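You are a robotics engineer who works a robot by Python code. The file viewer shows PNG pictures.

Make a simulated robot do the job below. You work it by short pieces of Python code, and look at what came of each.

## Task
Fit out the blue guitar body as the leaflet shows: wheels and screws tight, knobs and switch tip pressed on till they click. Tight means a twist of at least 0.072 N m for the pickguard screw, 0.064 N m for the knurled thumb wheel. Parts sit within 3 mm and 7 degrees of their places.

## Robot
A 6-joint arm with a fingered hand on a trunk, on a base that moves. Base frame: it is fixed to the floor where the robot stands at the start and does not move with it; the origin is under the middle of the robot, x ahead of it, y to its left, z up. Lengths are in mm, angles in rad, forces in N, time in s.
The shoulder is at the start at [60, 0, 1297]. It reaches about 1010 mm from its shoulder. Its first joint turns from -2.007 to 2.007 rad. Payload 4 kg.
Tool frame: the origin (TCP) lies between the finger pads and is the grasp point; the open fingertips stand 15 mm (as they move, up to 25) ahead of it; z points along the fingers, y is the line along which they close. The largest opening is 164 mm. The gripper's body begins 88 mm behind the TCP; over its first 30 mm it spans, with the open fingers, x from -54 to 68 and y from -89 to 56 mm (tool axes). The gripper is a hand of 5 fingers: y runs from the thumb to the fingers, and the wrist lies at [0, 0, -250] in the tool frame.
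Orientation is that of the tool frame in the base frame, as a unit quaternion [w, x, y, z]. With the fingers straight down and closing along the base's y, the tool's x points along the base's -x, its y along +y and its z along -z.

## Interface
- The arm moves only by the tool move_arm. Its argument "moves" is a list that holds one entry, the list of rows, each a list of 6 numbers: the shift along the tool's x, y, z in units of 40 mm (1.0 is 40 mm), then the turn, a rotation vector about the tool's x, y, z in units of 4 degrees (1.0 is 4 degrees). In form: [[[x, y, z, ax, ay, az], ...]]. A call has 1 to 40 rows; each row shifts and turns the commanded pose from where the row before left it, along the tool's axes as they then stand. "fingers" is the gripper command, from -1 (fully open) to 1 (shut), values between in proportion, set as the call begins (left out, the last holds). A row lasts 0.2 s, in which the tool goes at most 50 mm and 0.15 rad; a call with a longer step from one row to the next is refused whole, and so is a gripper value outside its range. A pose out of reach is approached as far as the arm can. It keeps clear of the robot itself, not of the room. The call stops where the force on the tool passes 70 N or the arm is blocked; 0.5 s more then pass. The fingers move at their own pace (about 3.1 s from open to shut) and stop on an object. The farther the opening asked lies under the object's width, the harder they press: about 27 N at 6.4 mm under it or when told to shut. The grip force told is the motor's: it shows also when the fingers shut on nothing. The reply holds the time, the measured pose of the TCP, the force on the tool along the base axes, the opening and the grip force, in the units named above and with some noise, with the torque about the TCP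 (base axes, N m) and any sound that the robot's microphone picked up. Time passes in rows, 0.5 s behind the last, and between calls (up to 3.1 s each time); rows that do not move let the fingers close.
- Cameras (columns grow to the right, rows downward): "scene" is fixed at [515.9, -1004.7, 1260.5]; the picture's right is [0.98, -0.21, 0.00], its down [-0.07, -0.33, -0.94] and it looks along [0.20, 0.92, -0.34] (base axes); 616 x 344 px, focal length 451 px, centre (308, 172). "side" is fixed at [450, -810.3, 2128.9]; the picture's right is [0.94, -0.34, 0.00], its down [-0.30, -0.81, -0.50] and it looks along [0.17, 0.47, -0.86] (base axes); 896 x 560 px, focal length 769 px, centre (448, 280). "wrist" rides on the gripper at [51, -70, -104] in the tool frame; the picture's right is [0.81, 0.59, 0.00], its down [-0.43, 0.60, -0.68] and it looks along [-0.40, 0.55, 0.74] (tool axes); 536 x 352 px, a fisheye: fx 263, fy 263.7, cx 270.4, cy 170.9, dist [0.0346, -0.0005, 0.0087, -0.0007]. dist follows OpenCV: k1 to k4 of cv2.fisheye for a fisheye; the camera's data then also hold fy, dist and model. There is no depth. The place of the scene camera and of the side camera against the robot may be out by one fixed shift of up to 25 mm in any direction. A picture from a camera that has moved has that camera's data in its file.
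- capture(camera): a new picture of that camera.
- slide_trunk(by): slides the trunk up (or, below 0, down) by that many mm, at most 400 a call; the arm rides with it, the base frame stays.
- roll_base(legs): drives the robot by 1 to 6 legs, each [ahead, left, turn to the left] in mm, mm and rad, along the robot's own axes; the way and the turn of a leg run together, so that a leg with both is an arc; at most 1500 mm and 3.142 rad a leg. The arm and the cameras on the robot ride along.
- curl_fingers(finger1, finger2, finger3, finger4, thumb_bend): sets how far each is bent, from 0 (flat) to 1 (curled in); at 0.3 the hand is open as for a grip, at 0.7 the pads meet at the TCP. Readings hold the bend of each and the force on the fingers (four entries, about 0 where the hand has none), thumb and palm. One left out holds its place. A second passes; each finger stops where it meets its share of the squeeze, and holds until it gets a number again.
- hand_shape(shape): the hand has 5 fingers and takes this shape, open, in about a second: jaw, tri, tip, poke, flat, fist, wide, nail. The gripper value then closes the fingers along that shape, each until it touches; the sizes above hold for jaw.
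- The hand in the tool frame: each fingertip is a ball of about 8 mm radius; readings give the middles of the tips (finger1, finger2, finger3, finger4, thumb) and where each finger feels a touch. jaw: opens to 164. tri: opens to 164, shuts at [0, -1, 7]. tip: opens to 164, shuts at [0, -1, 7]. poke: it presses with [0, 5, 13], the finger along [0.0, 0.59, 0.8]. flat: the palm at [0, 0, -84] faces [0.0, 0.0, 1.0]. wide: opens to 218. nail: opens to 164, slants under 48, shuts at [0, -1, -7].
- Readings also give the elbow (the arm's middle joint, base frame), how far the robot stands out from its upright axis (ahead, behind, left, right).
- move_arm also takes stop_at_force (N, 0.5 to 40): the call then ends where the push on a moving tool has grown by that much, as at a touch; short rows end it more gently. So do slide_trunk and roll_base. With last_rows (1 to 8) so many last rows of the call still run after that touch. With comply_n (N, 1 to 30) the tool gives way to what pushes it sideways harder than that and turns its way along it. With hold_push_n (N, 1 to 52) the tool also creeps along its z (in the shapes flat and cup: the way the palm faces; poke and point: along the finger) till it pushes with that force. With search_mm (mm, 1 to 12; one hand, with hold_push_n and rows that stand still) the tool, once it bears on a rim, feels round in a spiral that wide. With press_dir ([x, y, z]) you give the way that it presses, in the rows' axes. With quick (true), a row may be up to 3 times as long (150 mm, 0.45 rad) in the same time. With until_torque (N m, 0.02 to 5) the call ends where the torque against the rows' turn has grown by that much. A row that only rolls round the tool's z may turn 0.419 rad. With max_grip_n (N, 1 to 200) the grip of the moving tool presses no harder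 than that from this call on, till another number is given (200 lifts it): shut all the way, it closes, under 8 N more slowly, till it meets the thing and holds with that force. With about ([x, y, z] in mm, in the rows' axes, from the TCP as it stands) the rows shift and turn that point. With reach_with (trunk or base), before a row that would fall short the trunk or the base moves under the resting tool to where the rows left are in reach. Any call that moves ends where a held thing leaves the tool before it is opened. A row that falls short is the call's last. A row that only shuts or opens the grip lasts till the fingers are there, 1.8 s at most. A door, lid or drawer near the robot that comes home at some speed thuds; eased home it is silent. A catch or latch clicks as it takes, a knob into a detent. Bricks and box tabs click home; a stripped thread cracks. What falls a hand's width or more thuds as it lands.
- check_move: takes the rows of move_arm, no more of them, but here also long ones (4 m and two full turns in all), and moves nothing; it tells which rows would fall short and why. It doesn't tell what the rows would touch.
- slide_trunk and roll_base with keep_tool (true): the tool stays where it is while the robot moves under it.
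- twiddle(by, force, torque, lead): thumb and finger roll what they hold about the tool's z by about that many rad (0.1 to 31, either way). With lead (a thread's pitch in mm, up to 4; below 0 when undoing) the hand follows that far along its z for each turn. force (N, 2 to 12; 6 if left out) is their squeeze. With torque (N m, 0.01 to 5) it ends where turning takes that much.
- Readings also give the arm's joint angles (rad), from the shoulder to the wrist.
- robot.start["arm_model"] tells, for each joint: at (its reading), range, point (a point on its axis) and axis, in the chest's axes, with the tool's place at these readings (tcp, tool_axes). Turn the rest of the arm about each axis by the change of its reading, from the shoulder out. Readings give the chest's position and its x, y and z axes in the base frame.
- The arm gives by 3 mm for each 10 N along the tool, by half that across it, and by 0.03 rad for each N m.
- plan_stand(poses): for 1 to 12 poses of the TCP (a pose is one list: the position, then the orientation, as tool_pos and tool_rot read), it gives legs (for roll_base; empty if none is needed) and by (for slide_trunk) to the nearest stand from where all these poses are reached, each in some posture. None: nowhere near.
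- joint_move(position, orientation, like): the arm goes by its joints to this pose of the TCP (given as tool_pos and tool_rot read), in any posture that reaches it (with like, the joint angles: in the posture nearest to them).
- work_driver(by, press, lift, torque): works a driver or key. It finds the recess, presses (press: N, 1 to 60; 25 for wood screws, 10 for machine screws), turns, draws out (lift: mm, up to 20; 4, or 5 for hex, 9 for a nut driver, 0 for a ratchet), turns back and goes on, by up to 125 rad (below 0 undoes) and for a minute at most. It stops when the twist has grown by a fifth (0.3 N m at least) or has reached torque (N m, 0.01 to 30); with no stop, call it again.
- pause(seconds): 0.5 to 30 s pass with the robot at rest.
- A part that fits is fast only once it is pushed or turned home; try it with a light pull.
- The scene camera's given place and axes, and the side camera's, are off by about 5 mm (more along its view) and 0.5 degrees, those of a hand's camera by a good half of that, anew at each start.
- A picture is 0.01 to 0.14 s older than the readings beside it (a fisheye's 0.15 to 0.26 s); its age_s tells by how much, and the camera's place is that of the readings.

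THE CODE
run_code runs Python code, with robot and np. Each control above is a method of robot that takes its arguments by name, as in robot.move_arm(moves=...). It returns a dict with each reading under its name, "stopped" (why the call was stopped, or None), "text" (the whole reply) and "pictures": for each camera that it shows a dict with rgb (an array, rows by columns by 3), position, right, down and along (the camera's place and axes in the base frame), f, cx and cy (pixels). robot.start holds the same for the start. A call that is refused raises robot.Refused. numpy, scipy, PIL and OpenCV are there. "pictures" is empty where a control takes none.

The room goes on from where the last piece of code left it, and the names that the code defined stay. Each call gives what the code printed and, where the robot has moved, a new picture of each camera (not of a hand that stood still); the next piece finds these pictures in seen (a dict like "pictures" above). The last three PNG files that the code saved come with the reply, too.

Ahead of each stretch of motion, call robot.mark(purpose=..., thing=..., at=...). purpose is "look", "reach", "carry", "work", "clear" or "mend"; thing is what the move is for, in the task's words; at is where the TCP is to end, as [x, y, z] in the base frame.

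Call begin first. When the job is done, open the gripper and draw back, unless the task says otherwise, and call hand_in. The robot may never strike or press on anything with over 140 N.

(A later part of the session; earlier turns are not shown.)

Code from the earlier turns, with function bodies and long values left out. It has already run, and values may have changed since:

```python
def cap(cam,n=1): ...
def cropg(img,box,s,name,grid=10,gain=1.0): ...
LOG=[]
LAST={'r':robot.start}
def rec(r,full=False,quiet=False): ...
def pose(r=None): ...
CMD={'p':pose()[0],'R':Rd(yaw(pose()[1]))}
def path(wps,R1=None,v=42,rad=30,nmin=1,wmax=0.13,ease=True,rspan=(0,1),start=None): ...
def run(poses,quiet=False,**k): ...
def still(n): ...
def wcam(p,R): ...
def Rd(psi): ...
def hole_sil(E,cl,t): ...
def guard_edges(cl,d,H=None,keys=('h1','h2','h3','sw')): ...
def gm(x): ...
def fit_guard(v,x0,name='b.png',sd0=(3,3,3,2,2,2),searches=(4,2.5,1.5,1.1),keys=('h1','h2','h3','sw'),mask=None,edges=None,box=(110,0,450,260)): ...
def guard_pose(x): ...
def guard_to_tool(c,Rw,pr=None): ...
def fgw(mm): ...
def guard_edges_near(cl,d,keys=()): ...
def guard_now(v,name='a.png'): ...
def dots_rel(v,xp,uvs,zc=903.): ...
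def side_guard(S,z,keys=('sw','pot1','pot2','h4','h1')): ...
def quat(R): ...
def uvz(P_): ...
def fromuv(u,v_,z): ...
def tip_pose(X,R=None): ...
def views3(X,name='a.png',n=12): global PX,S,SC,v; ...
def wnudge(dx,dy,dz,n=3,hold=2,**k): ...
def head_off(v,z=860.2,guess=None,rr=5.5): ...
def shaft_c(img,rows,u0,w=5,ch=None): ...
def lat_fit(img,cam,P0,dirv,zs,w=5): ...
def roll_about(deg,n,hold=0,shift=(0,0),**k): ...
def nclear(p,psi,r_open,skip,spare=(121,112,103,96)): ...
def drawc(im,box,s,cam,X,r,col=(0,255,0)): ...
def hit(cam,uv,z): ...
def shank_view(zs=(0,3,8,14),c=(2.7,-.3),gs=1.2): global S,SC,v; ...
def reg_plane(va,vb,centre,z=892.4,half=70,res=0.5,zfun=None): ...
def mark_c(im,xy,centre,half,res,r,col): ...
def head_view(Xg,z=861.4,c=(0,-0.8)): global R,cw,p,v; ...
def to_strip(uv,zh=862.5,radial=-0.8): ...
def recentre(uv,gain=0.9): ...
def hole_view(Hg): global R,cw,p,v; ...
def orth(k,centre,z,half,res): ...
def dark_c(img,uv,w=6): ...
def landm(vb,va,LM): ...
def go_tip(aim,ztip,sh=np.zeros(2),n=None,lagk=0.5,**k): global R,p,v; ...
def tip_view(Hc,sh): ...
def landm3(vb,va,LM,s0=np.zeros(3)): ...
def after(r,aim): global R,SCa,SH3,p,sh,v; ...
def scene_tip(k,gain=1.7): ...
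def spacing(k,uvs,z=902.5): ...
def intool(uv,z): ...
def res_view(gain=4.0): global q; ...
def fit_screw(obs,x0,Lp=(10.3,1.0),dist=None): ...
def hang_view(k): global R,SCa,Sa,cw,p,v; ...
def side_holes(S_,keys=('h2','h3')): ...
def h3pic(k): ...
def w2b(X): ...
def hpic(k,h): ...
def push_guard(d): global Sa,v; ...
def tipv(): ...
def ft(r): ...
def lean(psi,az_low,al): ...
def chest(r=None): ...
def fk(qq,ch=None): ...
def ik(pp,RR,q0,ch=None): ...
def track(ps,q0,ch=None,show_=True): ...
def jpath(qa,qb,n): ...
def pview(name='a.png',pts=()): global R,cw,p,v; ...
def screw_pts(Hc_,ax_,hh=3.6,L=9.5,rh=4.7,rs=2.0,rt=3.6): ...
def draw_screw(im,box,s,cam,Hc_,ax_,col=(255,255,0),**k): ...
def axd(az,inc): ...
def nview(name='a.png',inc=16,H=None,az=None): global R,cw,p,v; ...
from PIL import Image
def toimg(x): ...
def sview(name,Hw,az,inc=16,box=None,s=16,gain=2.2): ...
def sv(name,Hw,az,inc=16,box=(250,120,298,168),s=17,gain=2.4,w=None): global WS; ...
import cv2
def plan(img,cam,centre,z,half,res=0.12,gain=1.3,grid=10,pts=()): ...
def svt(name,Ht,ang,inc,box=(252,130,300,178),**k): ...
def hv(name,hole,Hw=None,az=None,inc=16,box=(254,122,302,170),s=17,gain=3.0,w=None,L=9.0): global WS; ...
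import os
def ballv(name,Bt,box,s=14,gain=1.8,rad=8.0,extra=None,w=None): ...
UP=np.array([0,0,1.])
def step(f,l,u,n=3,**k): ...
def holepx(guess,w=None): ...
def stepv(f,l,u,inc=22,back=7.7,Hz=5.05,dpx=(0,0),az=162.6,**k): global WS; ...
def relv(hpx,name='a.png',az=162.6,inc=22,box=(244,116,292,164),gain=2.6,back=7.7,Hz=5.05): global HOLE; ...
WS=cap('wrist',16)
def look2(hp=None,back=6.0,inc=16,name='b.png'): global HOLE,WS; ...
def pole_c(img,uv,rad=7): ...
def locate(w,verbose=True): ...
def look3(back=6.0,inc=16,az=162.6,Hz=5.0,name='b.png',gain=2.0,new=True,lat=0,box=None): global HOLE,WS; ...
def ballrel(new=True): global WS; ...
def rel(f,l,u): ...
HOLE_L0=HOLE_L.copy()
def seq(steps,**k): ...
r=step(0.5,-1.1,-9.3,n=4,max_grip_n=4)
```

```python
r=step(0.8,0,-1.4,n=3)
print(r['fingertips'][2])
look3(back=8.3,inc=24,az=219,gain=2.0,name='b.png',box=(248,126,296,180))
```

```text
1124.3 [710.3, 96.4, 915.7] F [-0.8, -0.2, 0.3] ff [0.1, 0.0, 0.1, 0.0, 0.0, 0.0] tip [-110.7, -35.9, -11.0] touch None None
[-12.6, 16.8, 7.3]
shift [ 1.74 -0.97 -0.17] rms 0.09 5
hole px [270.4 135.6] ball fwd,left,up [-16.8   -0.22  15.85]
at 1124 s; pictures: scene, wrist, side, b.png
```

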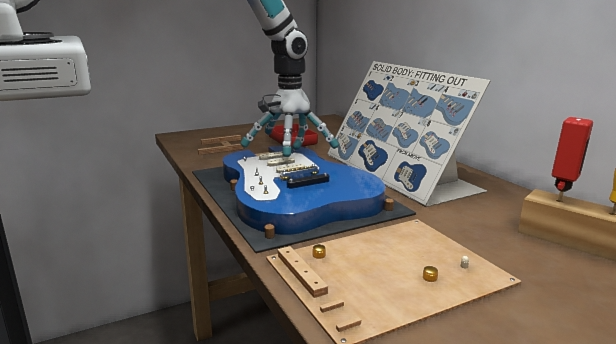

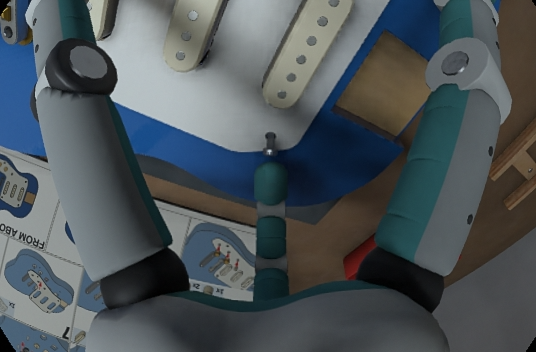

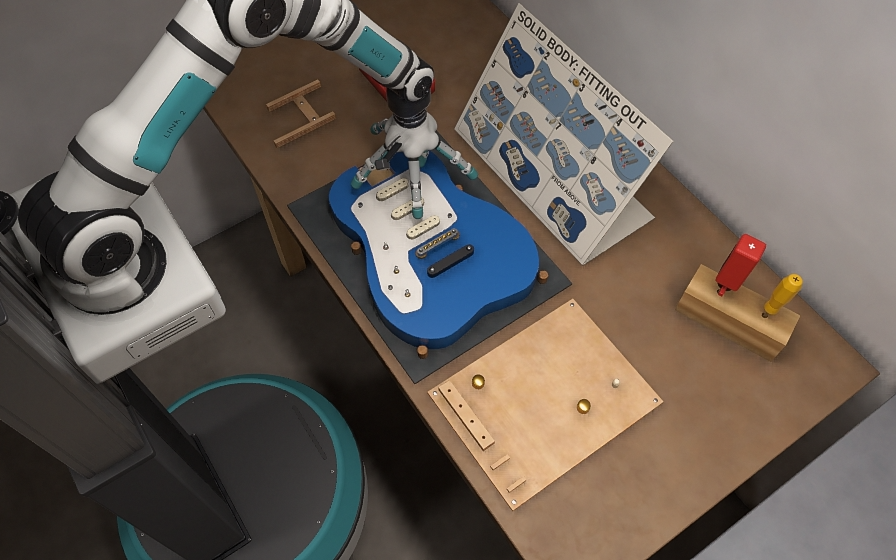

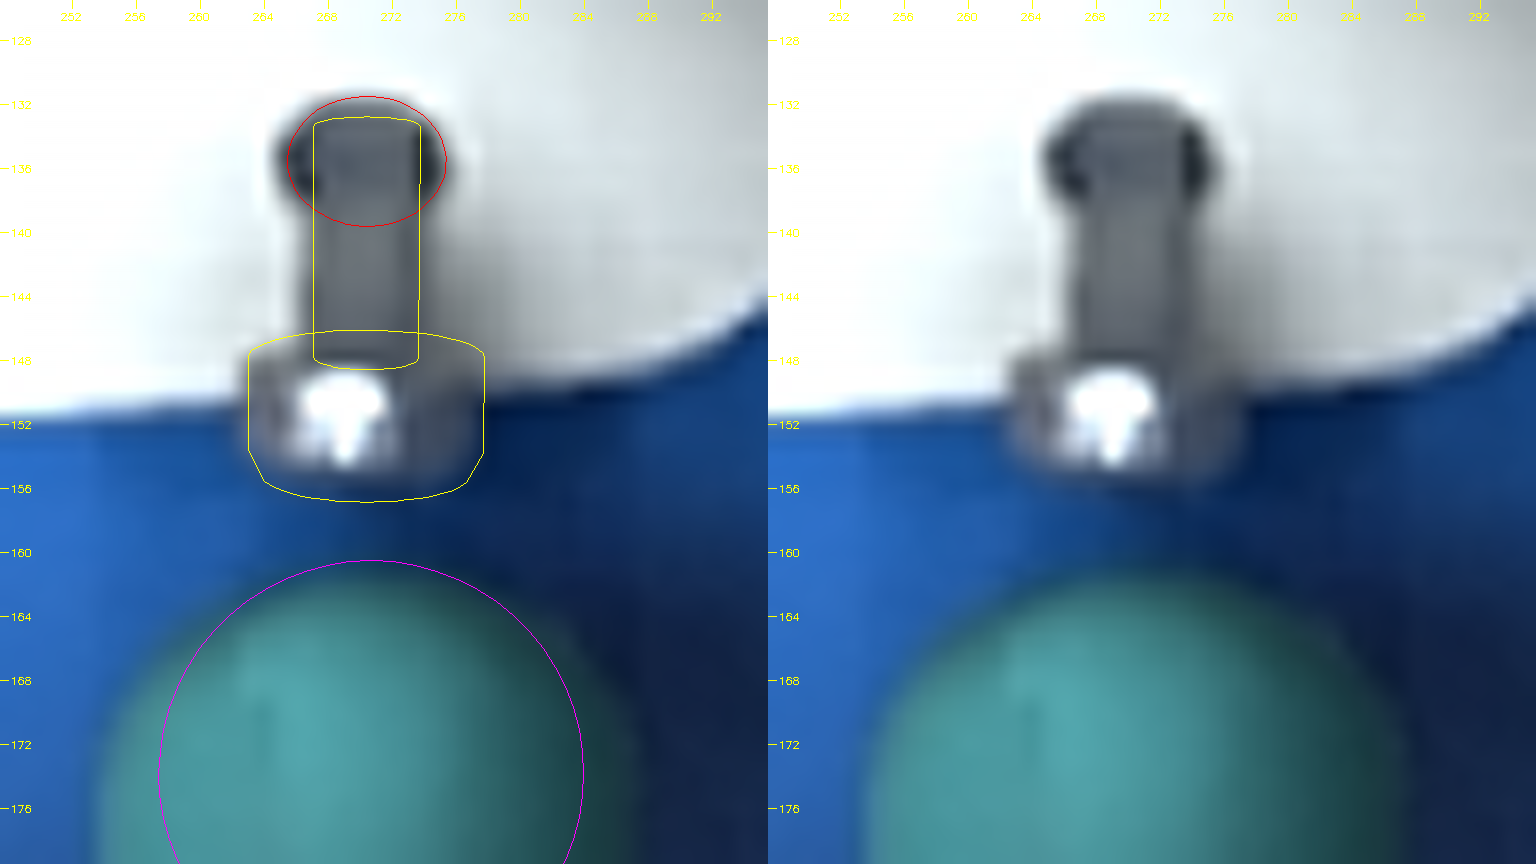

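```python
def f3(r): print(r['t'],r['tool_pos'],'bend',r['bend'][2],'ff',r['finger forces'][2],'tip',r['fingertips'][2],round(float(np.hypot(*r['fingertips'][2][:2])),1),'touch',(r.get('touch') or [None]*5)[2],'F',r.get('mean force',r['wrist_force']))
r=rec(robot.curl_fingers(finger3=0.70),quiet=True); f3(r)
BT=np.array(r['fingertips'][2])
def look4(n=6,**k):
    global WS
    WS=cap('wrist',n); look3(new=False,box=(248,126,296,180),gain=2.0,**k)
look4(back=8.3,inc=24,az=219)
```

```text
1125.6 [710.3, 96.4, 915.7] bend 0.66 ff 0.1 tip [-9.7, 14.3, 7.3] 17.3 touch None F [0.07, 0.34, 0.34]
shift [ 1.72 -0.98 -0.17] rms 0.09 5
hole px [270.4 135.6] ball fwd,left,up [-13.01  -0.8   15.85]
at 1126 s; pictures: scene, wrist, side, b.png
```

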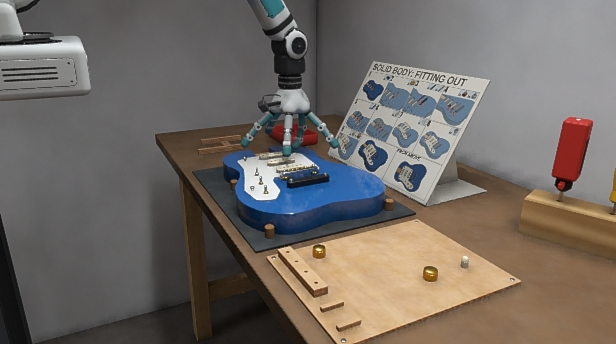

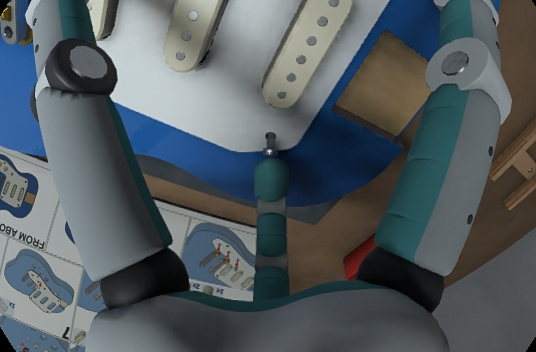

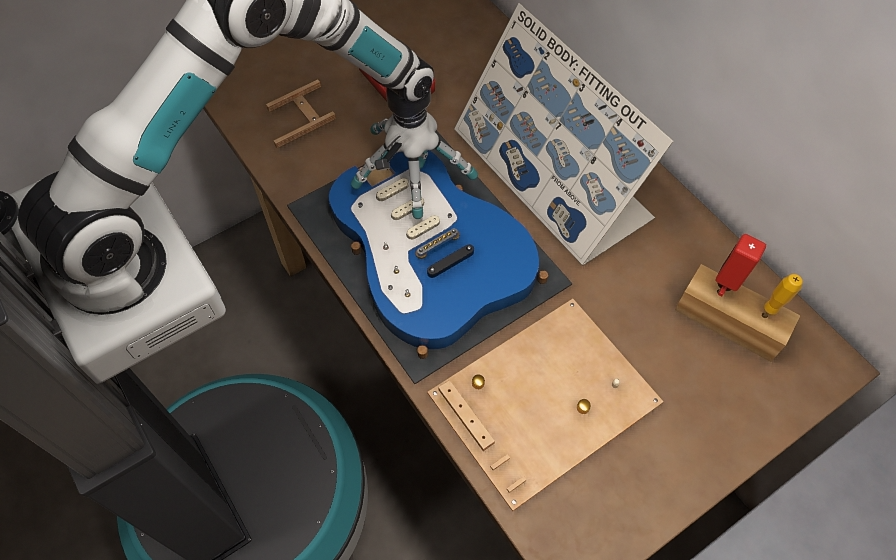

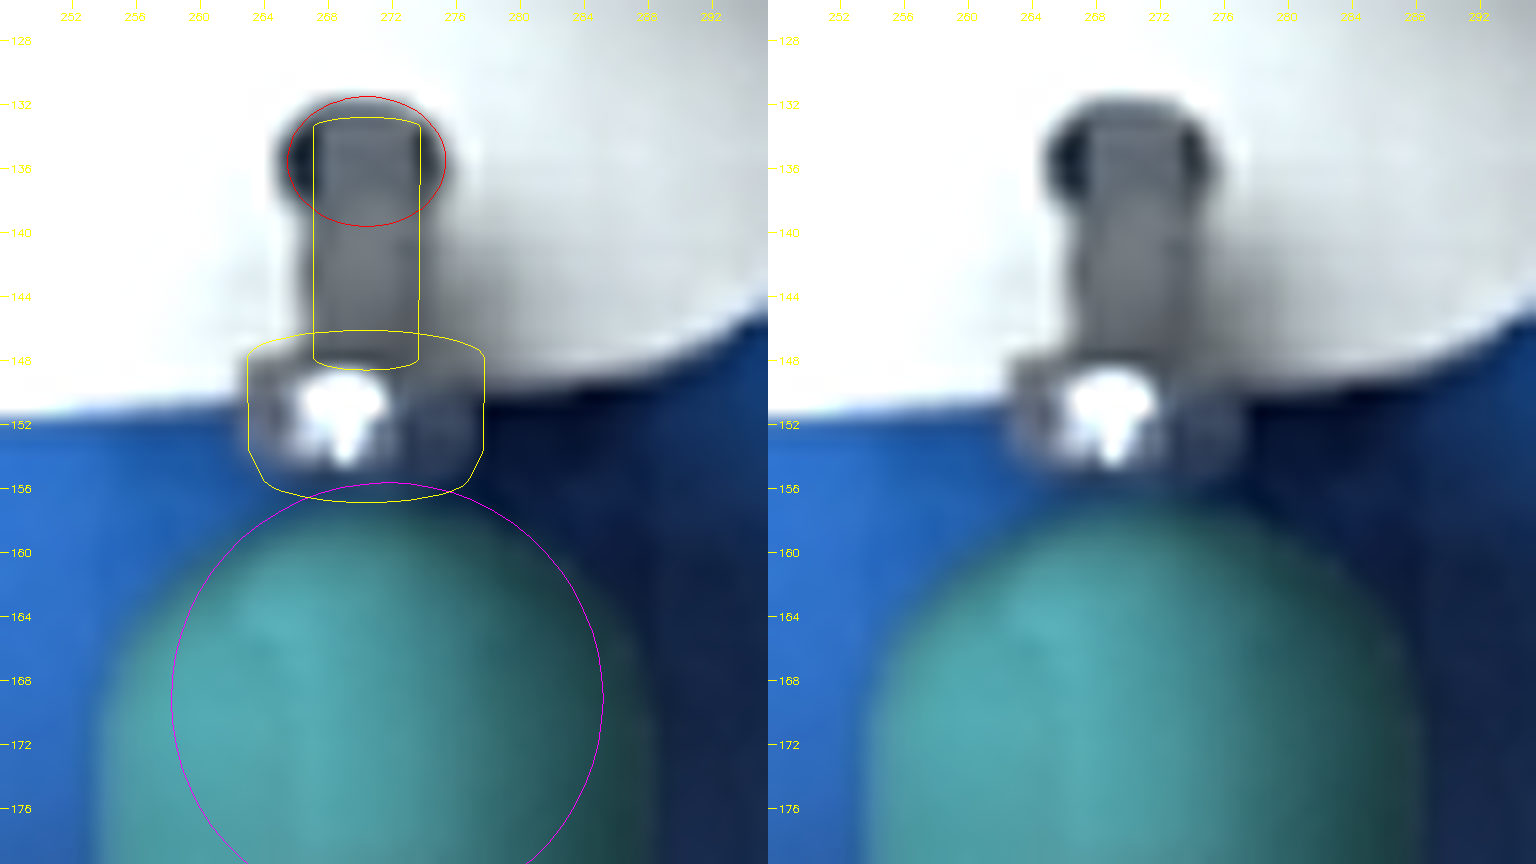

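```python
r=rec(robot.pause(seconds=0.7),quiet=True); f3(r)
BT=np.array(r['fingertips'][2])
look4(back=8.3,inc=24,az=219)
```

```text
1126.3 [710.5, 96.6, 916.0] bend 0.66 ff 0.9 tip [-9.2, 12.0, 7.7] 15.1 touch [-7.8, 9.6, 14.2] F [0.24, 0.05, 0.25]
shift [ 1.77 -0.98 -0.17] rms 0.1 5
hole px [270.4 134.9] ball fwd,left,up [-11.18   0.17  15.75]
at 1126 s; pictures: scene, wrist, side, b.png
```

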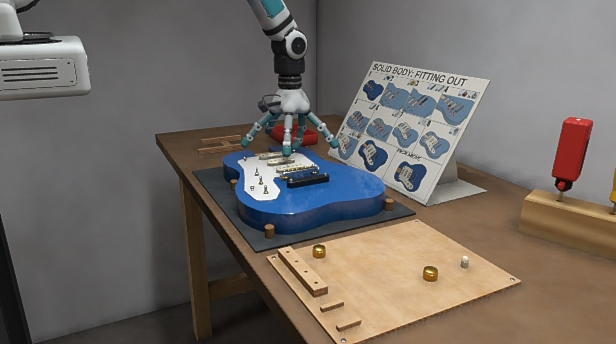

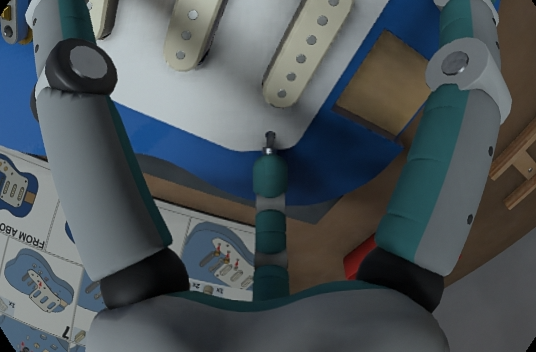

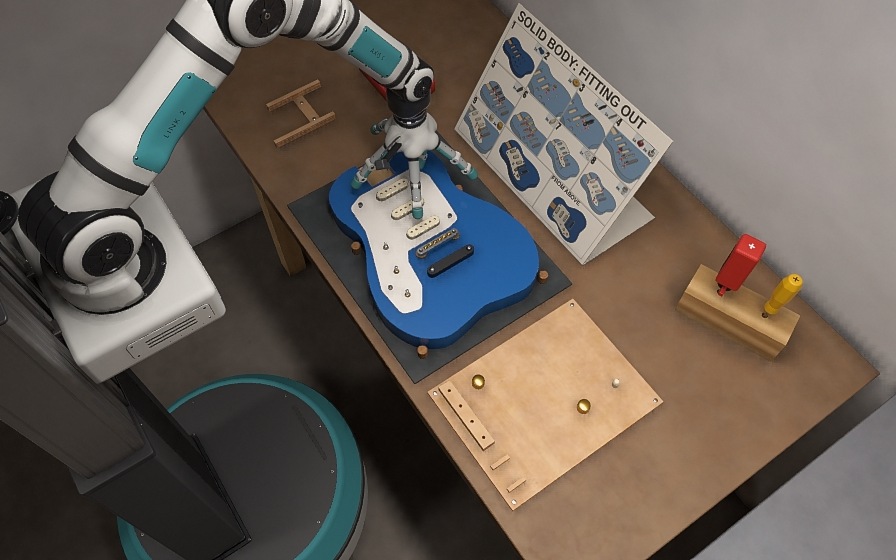

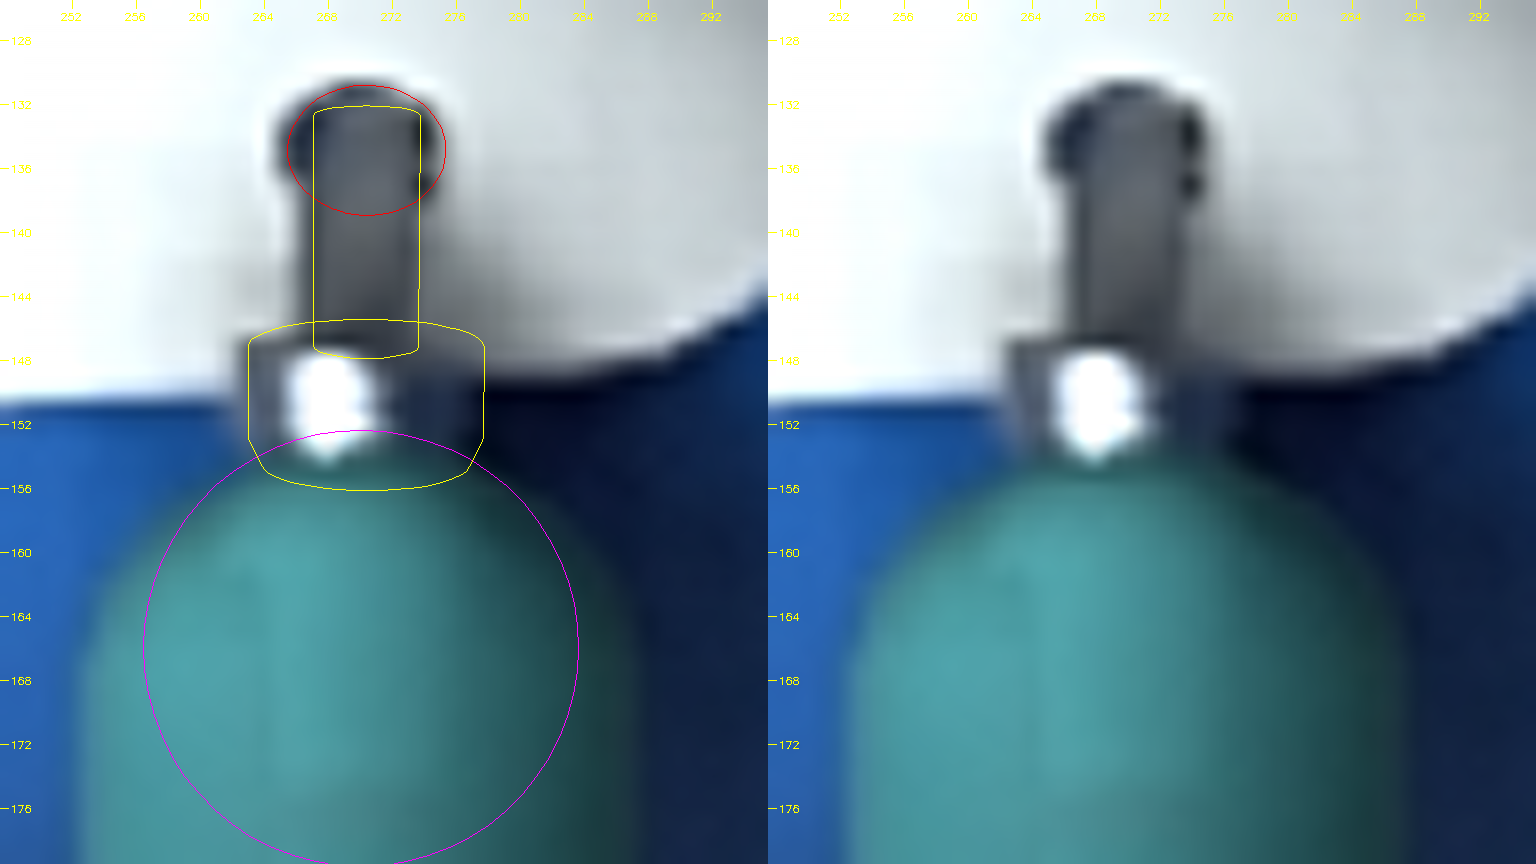

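```python
r=seq([(0.1,0.0,0.0)]*2+[(0.1,0.0,0.25)]*6,max_grip_n=6); f3(r)
BT=np.array(r['fingertips'][2])
look4(back=7.2,inc=36,az=219,Hz=6.4)
```

```text
1128.5 [709.9, 95.2, 916.0] F [0.9, 0.9, 1.0] ff [0.1, 0.1, 0.7, 0.0, 0.0, 0.0] tip [-110.7, -35.9, -11.0] touch [None, None, [-10.7, 8.9, 16.2], None, None] None
1128.5 [709.9, 95.2, 916.0] bend 0.66 ff 0.7 tip [-9.4, 11.2, 7.8] 14.6 touch [-10.7, 8.9, 16.2] F [0.9, 0.9, 1.0]
shift [ 1.18 -0.15 -0.16] rms 0.11 5
hole px [269.9 136.6] ball fwd,left,up [-9.37  0.5  15.66]
at 1128 s; pictures: scene, wrist, side, b.png
```

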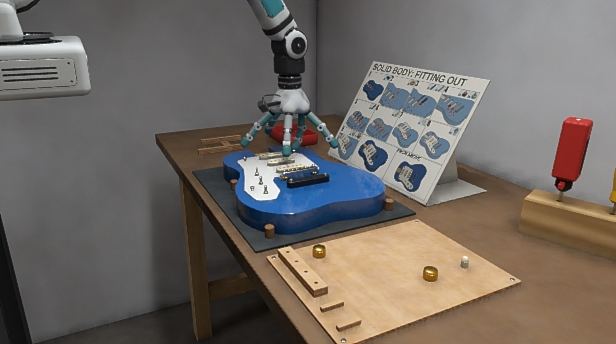

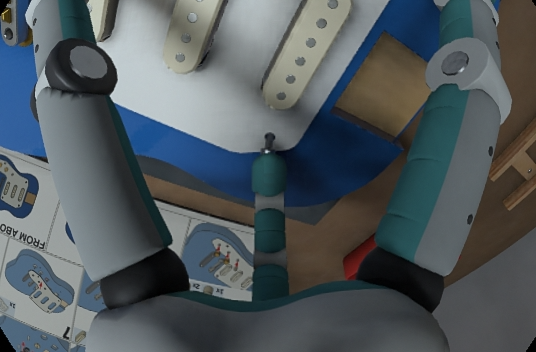

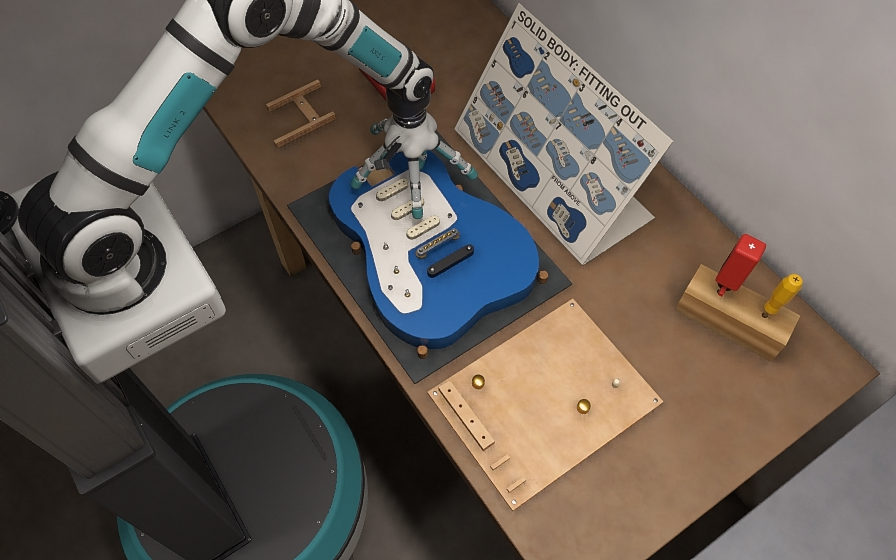

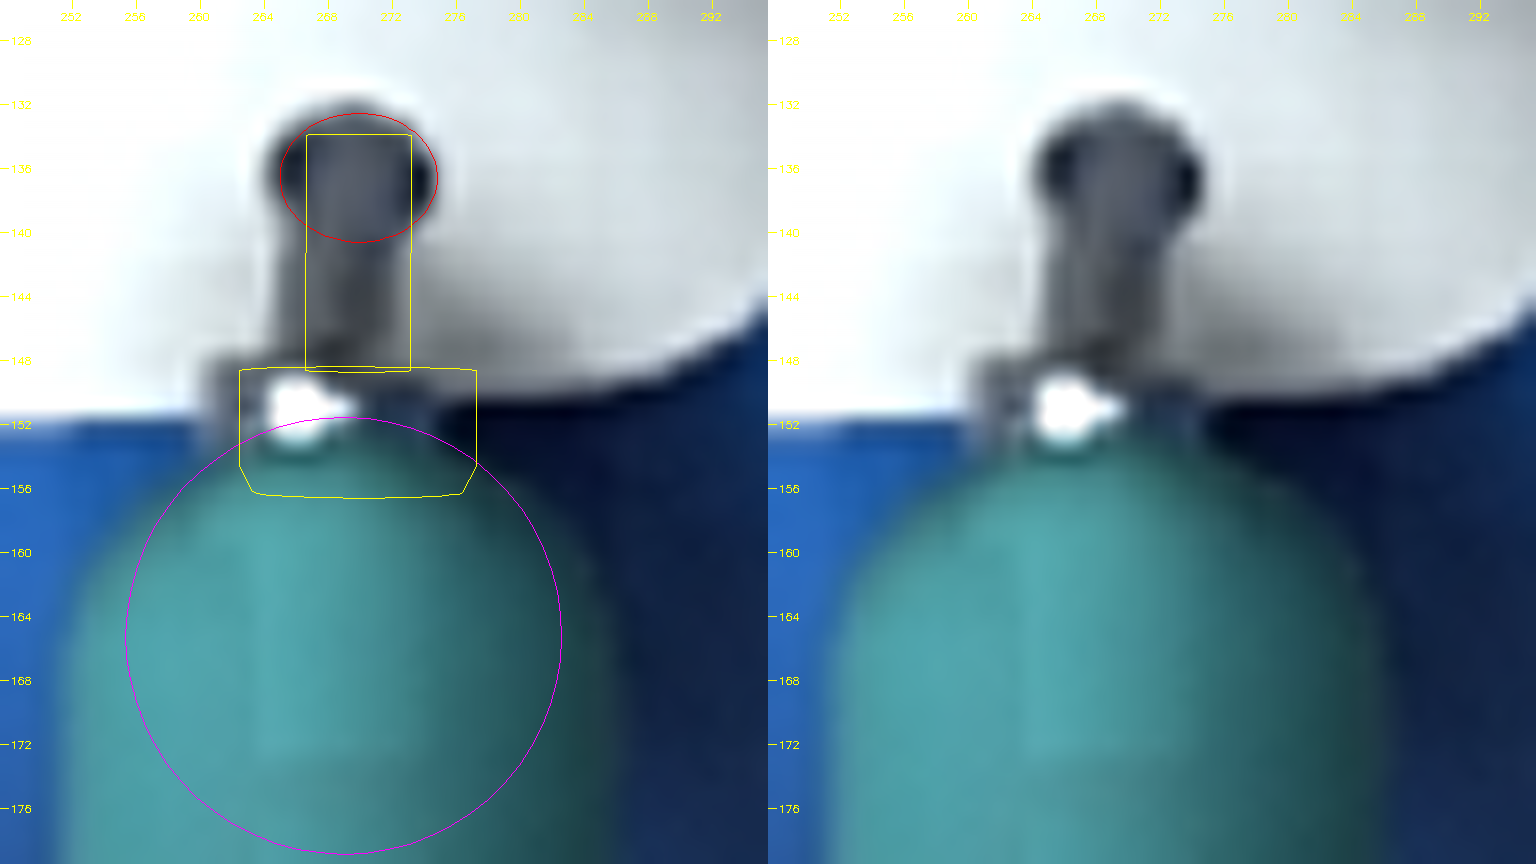

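```python
r=seq([(0.05,-0.1,0.25)]*6); f3(r)
BT=np.array(r['fingertips'][2])
look4(back=7.2,inc=36,az=219,Hz=6.4)
```

```text
1129.8 [709.7, 95.1, 917.8] F [0.0, -0.3, -0.2] ff [0.0, 0.0, 0.1, 0.0, 0.0, 0.0] tip [-110.7, -35.9, -11.0] touch None None
1129.8 [709.7, 95.1, 917.8] bend 0.67 ff 0.1 tip [-8.1, 10.4, 8.0] 13.2 touch None F [0.0, -0.3, -0.2]
shift [ 1.54 -0.49 -0.59] rms 0.14 5
hole px [270.6 135.5] ball fwd,left,up [-7.81  0.37 16.83]
at 1130 s; pictures: scene, wrist, side, b.png
```

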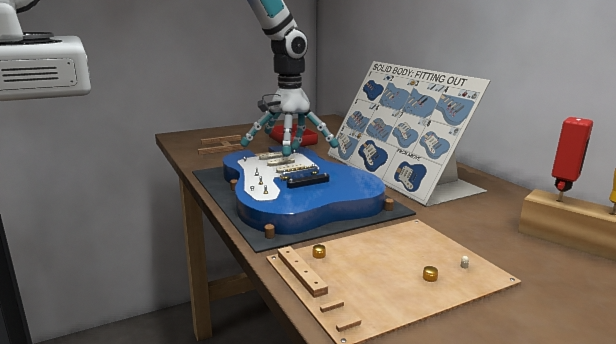

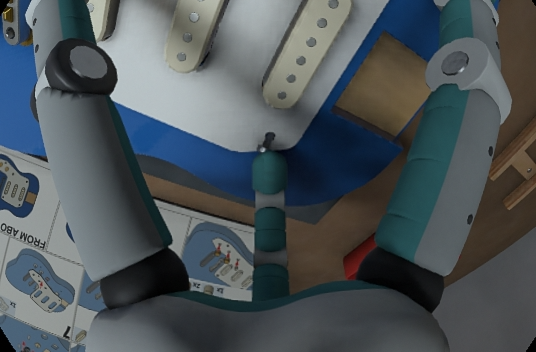

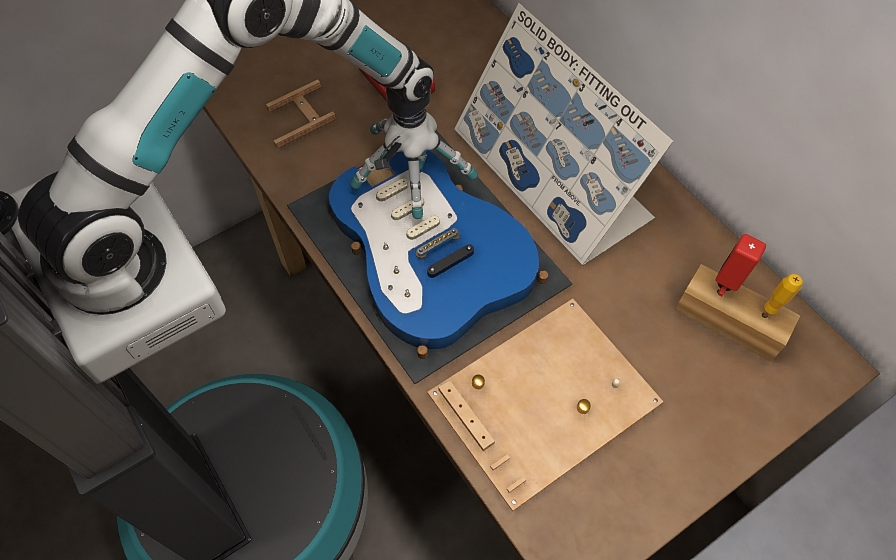

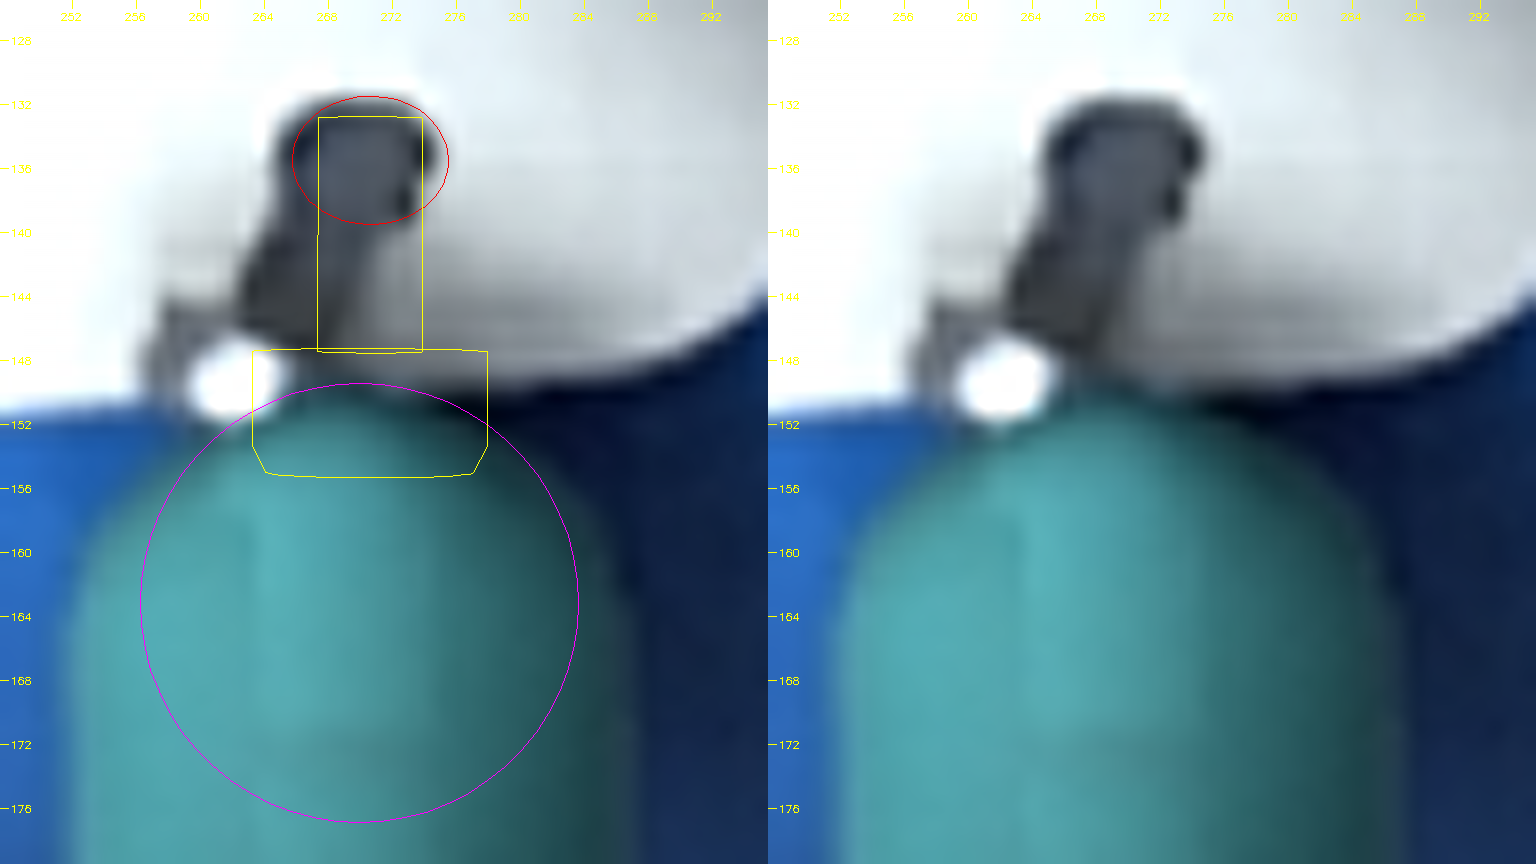

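```python
r=rec(robot.curl_fingers(finger3=0.62),quiet=True); f3(r)
BT=np.array(r['fingertips'][2])
look4(back=8.3,inc=24,az=195,n=10)
```

```text
1131.1 [709.7, 95.2, 917.8] bend 0.64 ff 0.0 tip [-10.8, 14.7, 7.4] 18.2 touch None F [-0.23, 0.22, 0.19]
shift [ 1.6  -0.55 -0.51] rms 0.13 5
hole px [270.6 135.4] ball fwd,left,up [-12.94  -0.01  17.51]
at 1131 s; pictures: scene, wrist, side, b.png
```

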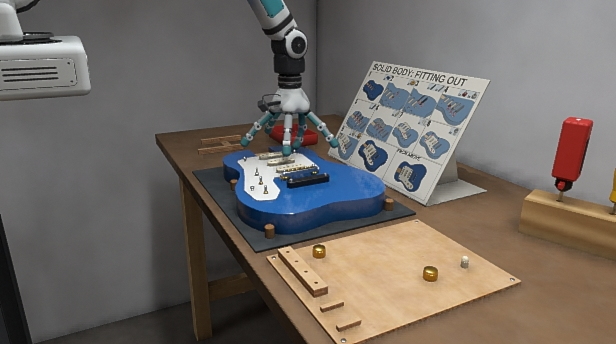

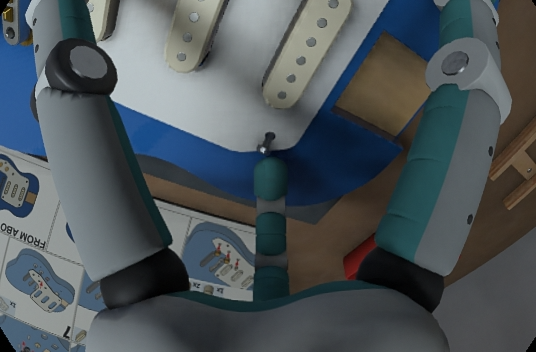

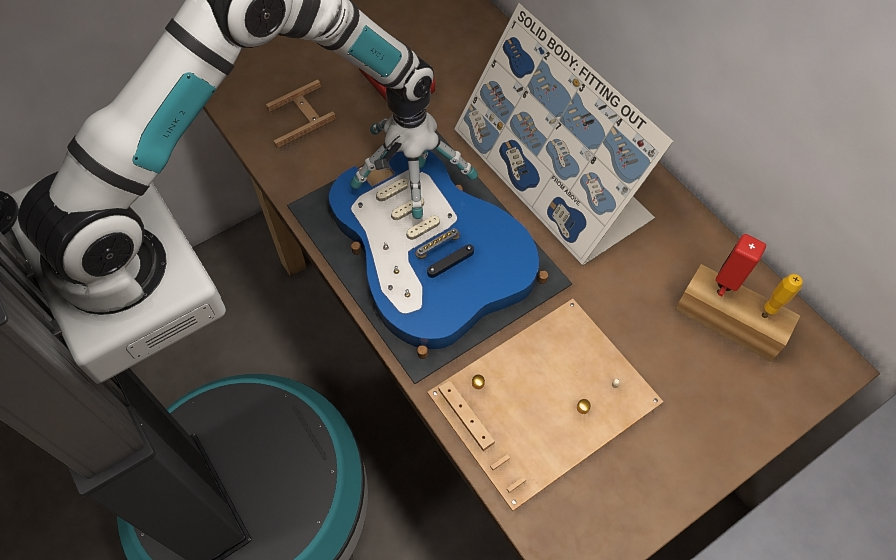

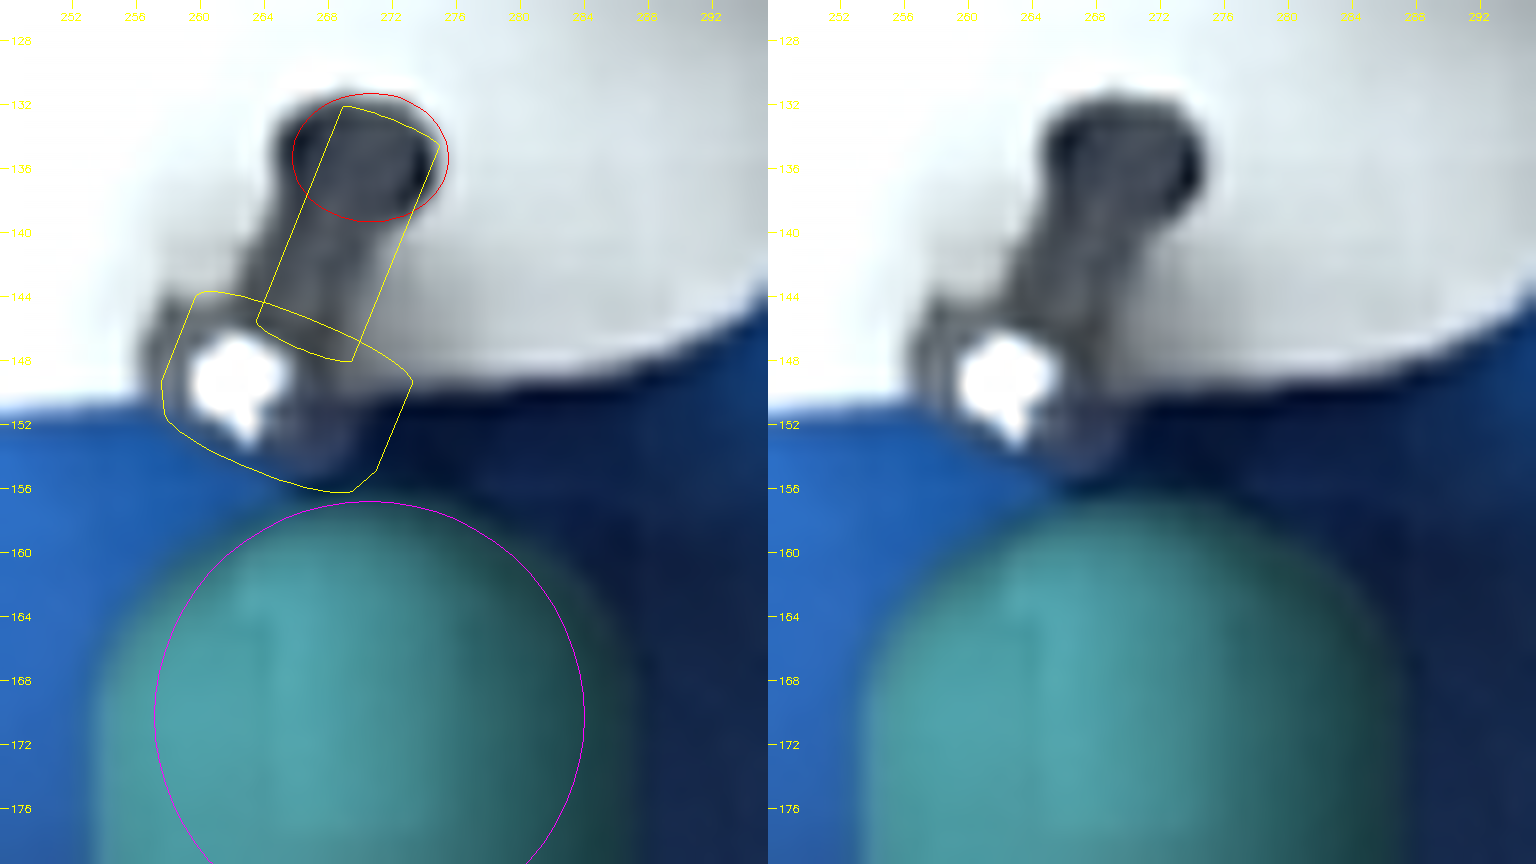

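```python
robot.mark(purpose='mend',thing='pickguard screw',at=[718.0,98.0,911.0])
pt,R=locate(WS); 
HOLE_L=hit(wcam(pt,R),(269.7,135.3),892.4); print(HOLE_L-HOLE_L0)
AZ=192
FW=np.array([np.cos(np.radians(AZ)),np.sin(np.radians(AZ)),0]); LF=np.array([-FW[1],FW[0],0])
RP=Rd(AZ-198)
p,_=pose()
tgt=HOLE_L-2.5*FW+(p-pt); tgt[2]=p[2]+4
r=run(path([CMD['p']+tgt-p],R1=RP,v=3,nmin=3),quiet=True,max_grip_n=12)
r=rec(robot.curl_fingers(finger3=0.63,finger4=0.63),quiet=True); ft(r)
r=rec(robot.pause(seconds=3.5),quiet=True); ft(r)
```

```text
shift [ 1.6  -0.55 -0.51] rms 0.13 5
[-1.07  0.84  0.  ]
1133.7 [0.01, 0.07, 0.63, 0.27, 0.0] [(117.0, -10.7), (116.0, -10.5), (21.5, 7.0), (92.9, 4.0), (118.2, -13.2)] [[111.0, -36.9, -10.7], [67.7, 94.2, -10.5], [-12.1, 17.8, 7.0], [-88.2, -29.3, 4.0], [-0.2, -118.2, -13.2]] [0.1, 0.0, 0.1, 0.0, 0.1, 0.0]
1137.2 [0.01, 0.07, 0.63, 0.63, 0.0] [(117.0, -10.7), (116.0, -10.5), (21.5, 7.0), (22.9, 6.1), (118.2, -13.2)] [[111.0, -36.9, -10.7], [67.7, 94.2, -10.5], [-12.1, 17.8, 7.0], [-21.8, -7.1, 6.1], [-0.2, -118.2, -13.2]] [0.0, 0.0, 0.1, 0.0, 0.1, 0.1]
at 1137 s; pictures: scene, wrist, side
```

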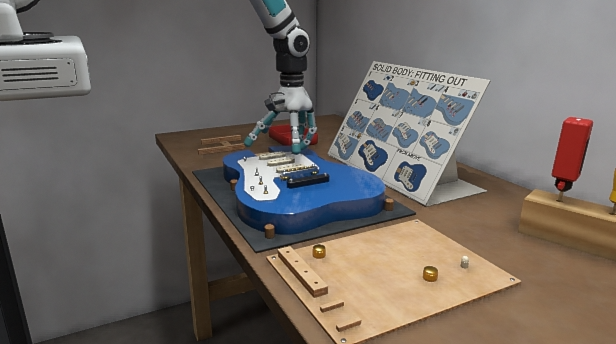

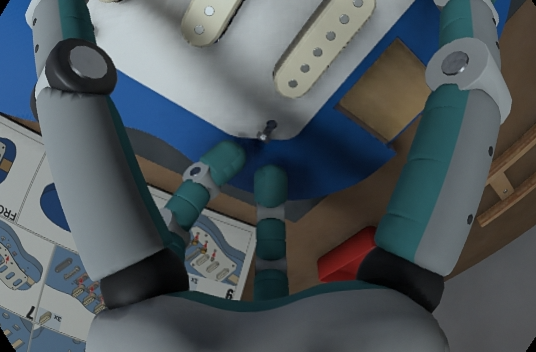

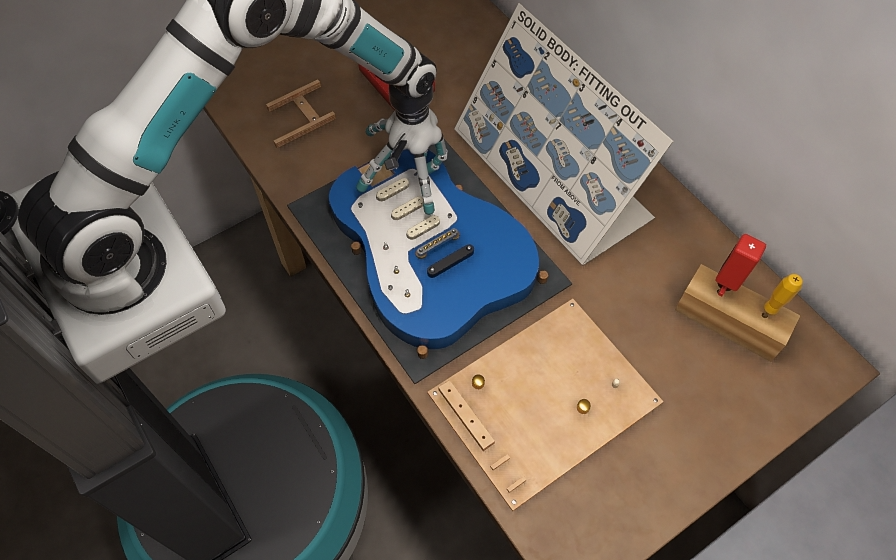

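```python
def look5(back=8.3,inc=24,az=None,Hz=5.0,name='b.png',gain=2.0,n=8,box=(236,120,296,176),lat=0):
    global WS
    az=az or AZ
    if n: WS=cap('wrist',n)
    pt,R=locate(WS); cw=wcam(pt,R); r=LAST['r'] if 'fingertips' in LAST['r'] else [l for l in LOG if 'fingertips' in l][-1]
    f_=lambda X:np.round([(X-HOLE_L)@FW,(X-HOLE_L)@LF,(X-HOLE_L)[2]],1)
    Bs=[pt+R@np.array(r['fingertips'][i]) for i in (2,3)]
    print('tcp',f_(pt),'f3',f_(Bs[0]),'f4',f_(Bs[1]),'ff',r['finger forces'][2:4],'bend',r['bend'][2:4],'touch',[f_(pt+R@np.array(t)) if t else None for t in (r.get('touch') or [None]*5)[2:4]])
    s=13
    cropg(WS['f32'],box,s,'tmp.png',grid=4,gain=gain)
    im=np.array(Image.open('tmp.png').convert('RGB')); os.remove('tmp.png'); im0=im.copy()
    a=np.radians(np.arange(0,360,6))
    pl=lambda c,col:cv2.polylines(im,[np.round((np.asarray(cw.proj(c))[:,:2]+0.5-np.array(box[:2]))*s).astype(np.int32)],True,col,1)
    pl(np.stack([HOLE_L[0]+3*np.cos(a),HOLE_L[1]+3*np.sin(a),np.full_like(a,892.4)],-1),(255,0,0))
    for B in Bs:
        cpos=pt+R@np.array([51,-70,-104.]); v=B-cpos; v/=np.linalg.norm(v); e1=np.cross(v,UP); e1/=np.linalg.norm(e1); e2=np.cross(v,e1)
        pl(B+8*(np.outer(np.cos(a),e1)+np.outer(np.sin(a),e2)),(255,0,255))
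    f=np.array([np.cos(np.radians(az)),np.sin(np.radians(az)),0])
    draw_screw(im,box,s,cw,HOLE_L-back*f+lat*LF+[0,0,Hz],axd(az,inc),L=8.9,hh=4.0,rh=4.5,rt=4.0)
    Image.fromarray(np.hstack([im,im0])).save(name)
    return f_(pt)
v=look5()
r=step(-2.5-v[0],-v[1],18.6-v[2],n=4,max_grip_n=6,stop_at_force=2)
v=look5()
```

```text
shift [ 1.64 -0.09 -0.5 ] rms 0.12 5
tcp [-1.  -0.4 27.9] f3 [-18.  -13.5  20.8] f4 [-19.5  13.1  21.8] ff [0.1, 0.0] bend [0.63, 0.63] touch [None, None]
1138.3 [717.6, 98.4, 911.6] F [-0.4, 0.1, -0.2] ff [0.0, 0.0, 0.0, 0.0, 0.0, 0.0] tip [-21.8, -7.1, 6.1] touch None None
shift [ 0.8  -0.28  0.25] rms 0.08 5
tcp [-2.7 -0.  19.5] f3 [-19.7 -13.2  12.4] f4 [-21.2  13.5  13.3] ff [0.0, 0.0] bend [0.63, 0.63] touch [None, None]
at 1138 s; pictures: scene, wrist, side, b.png
```

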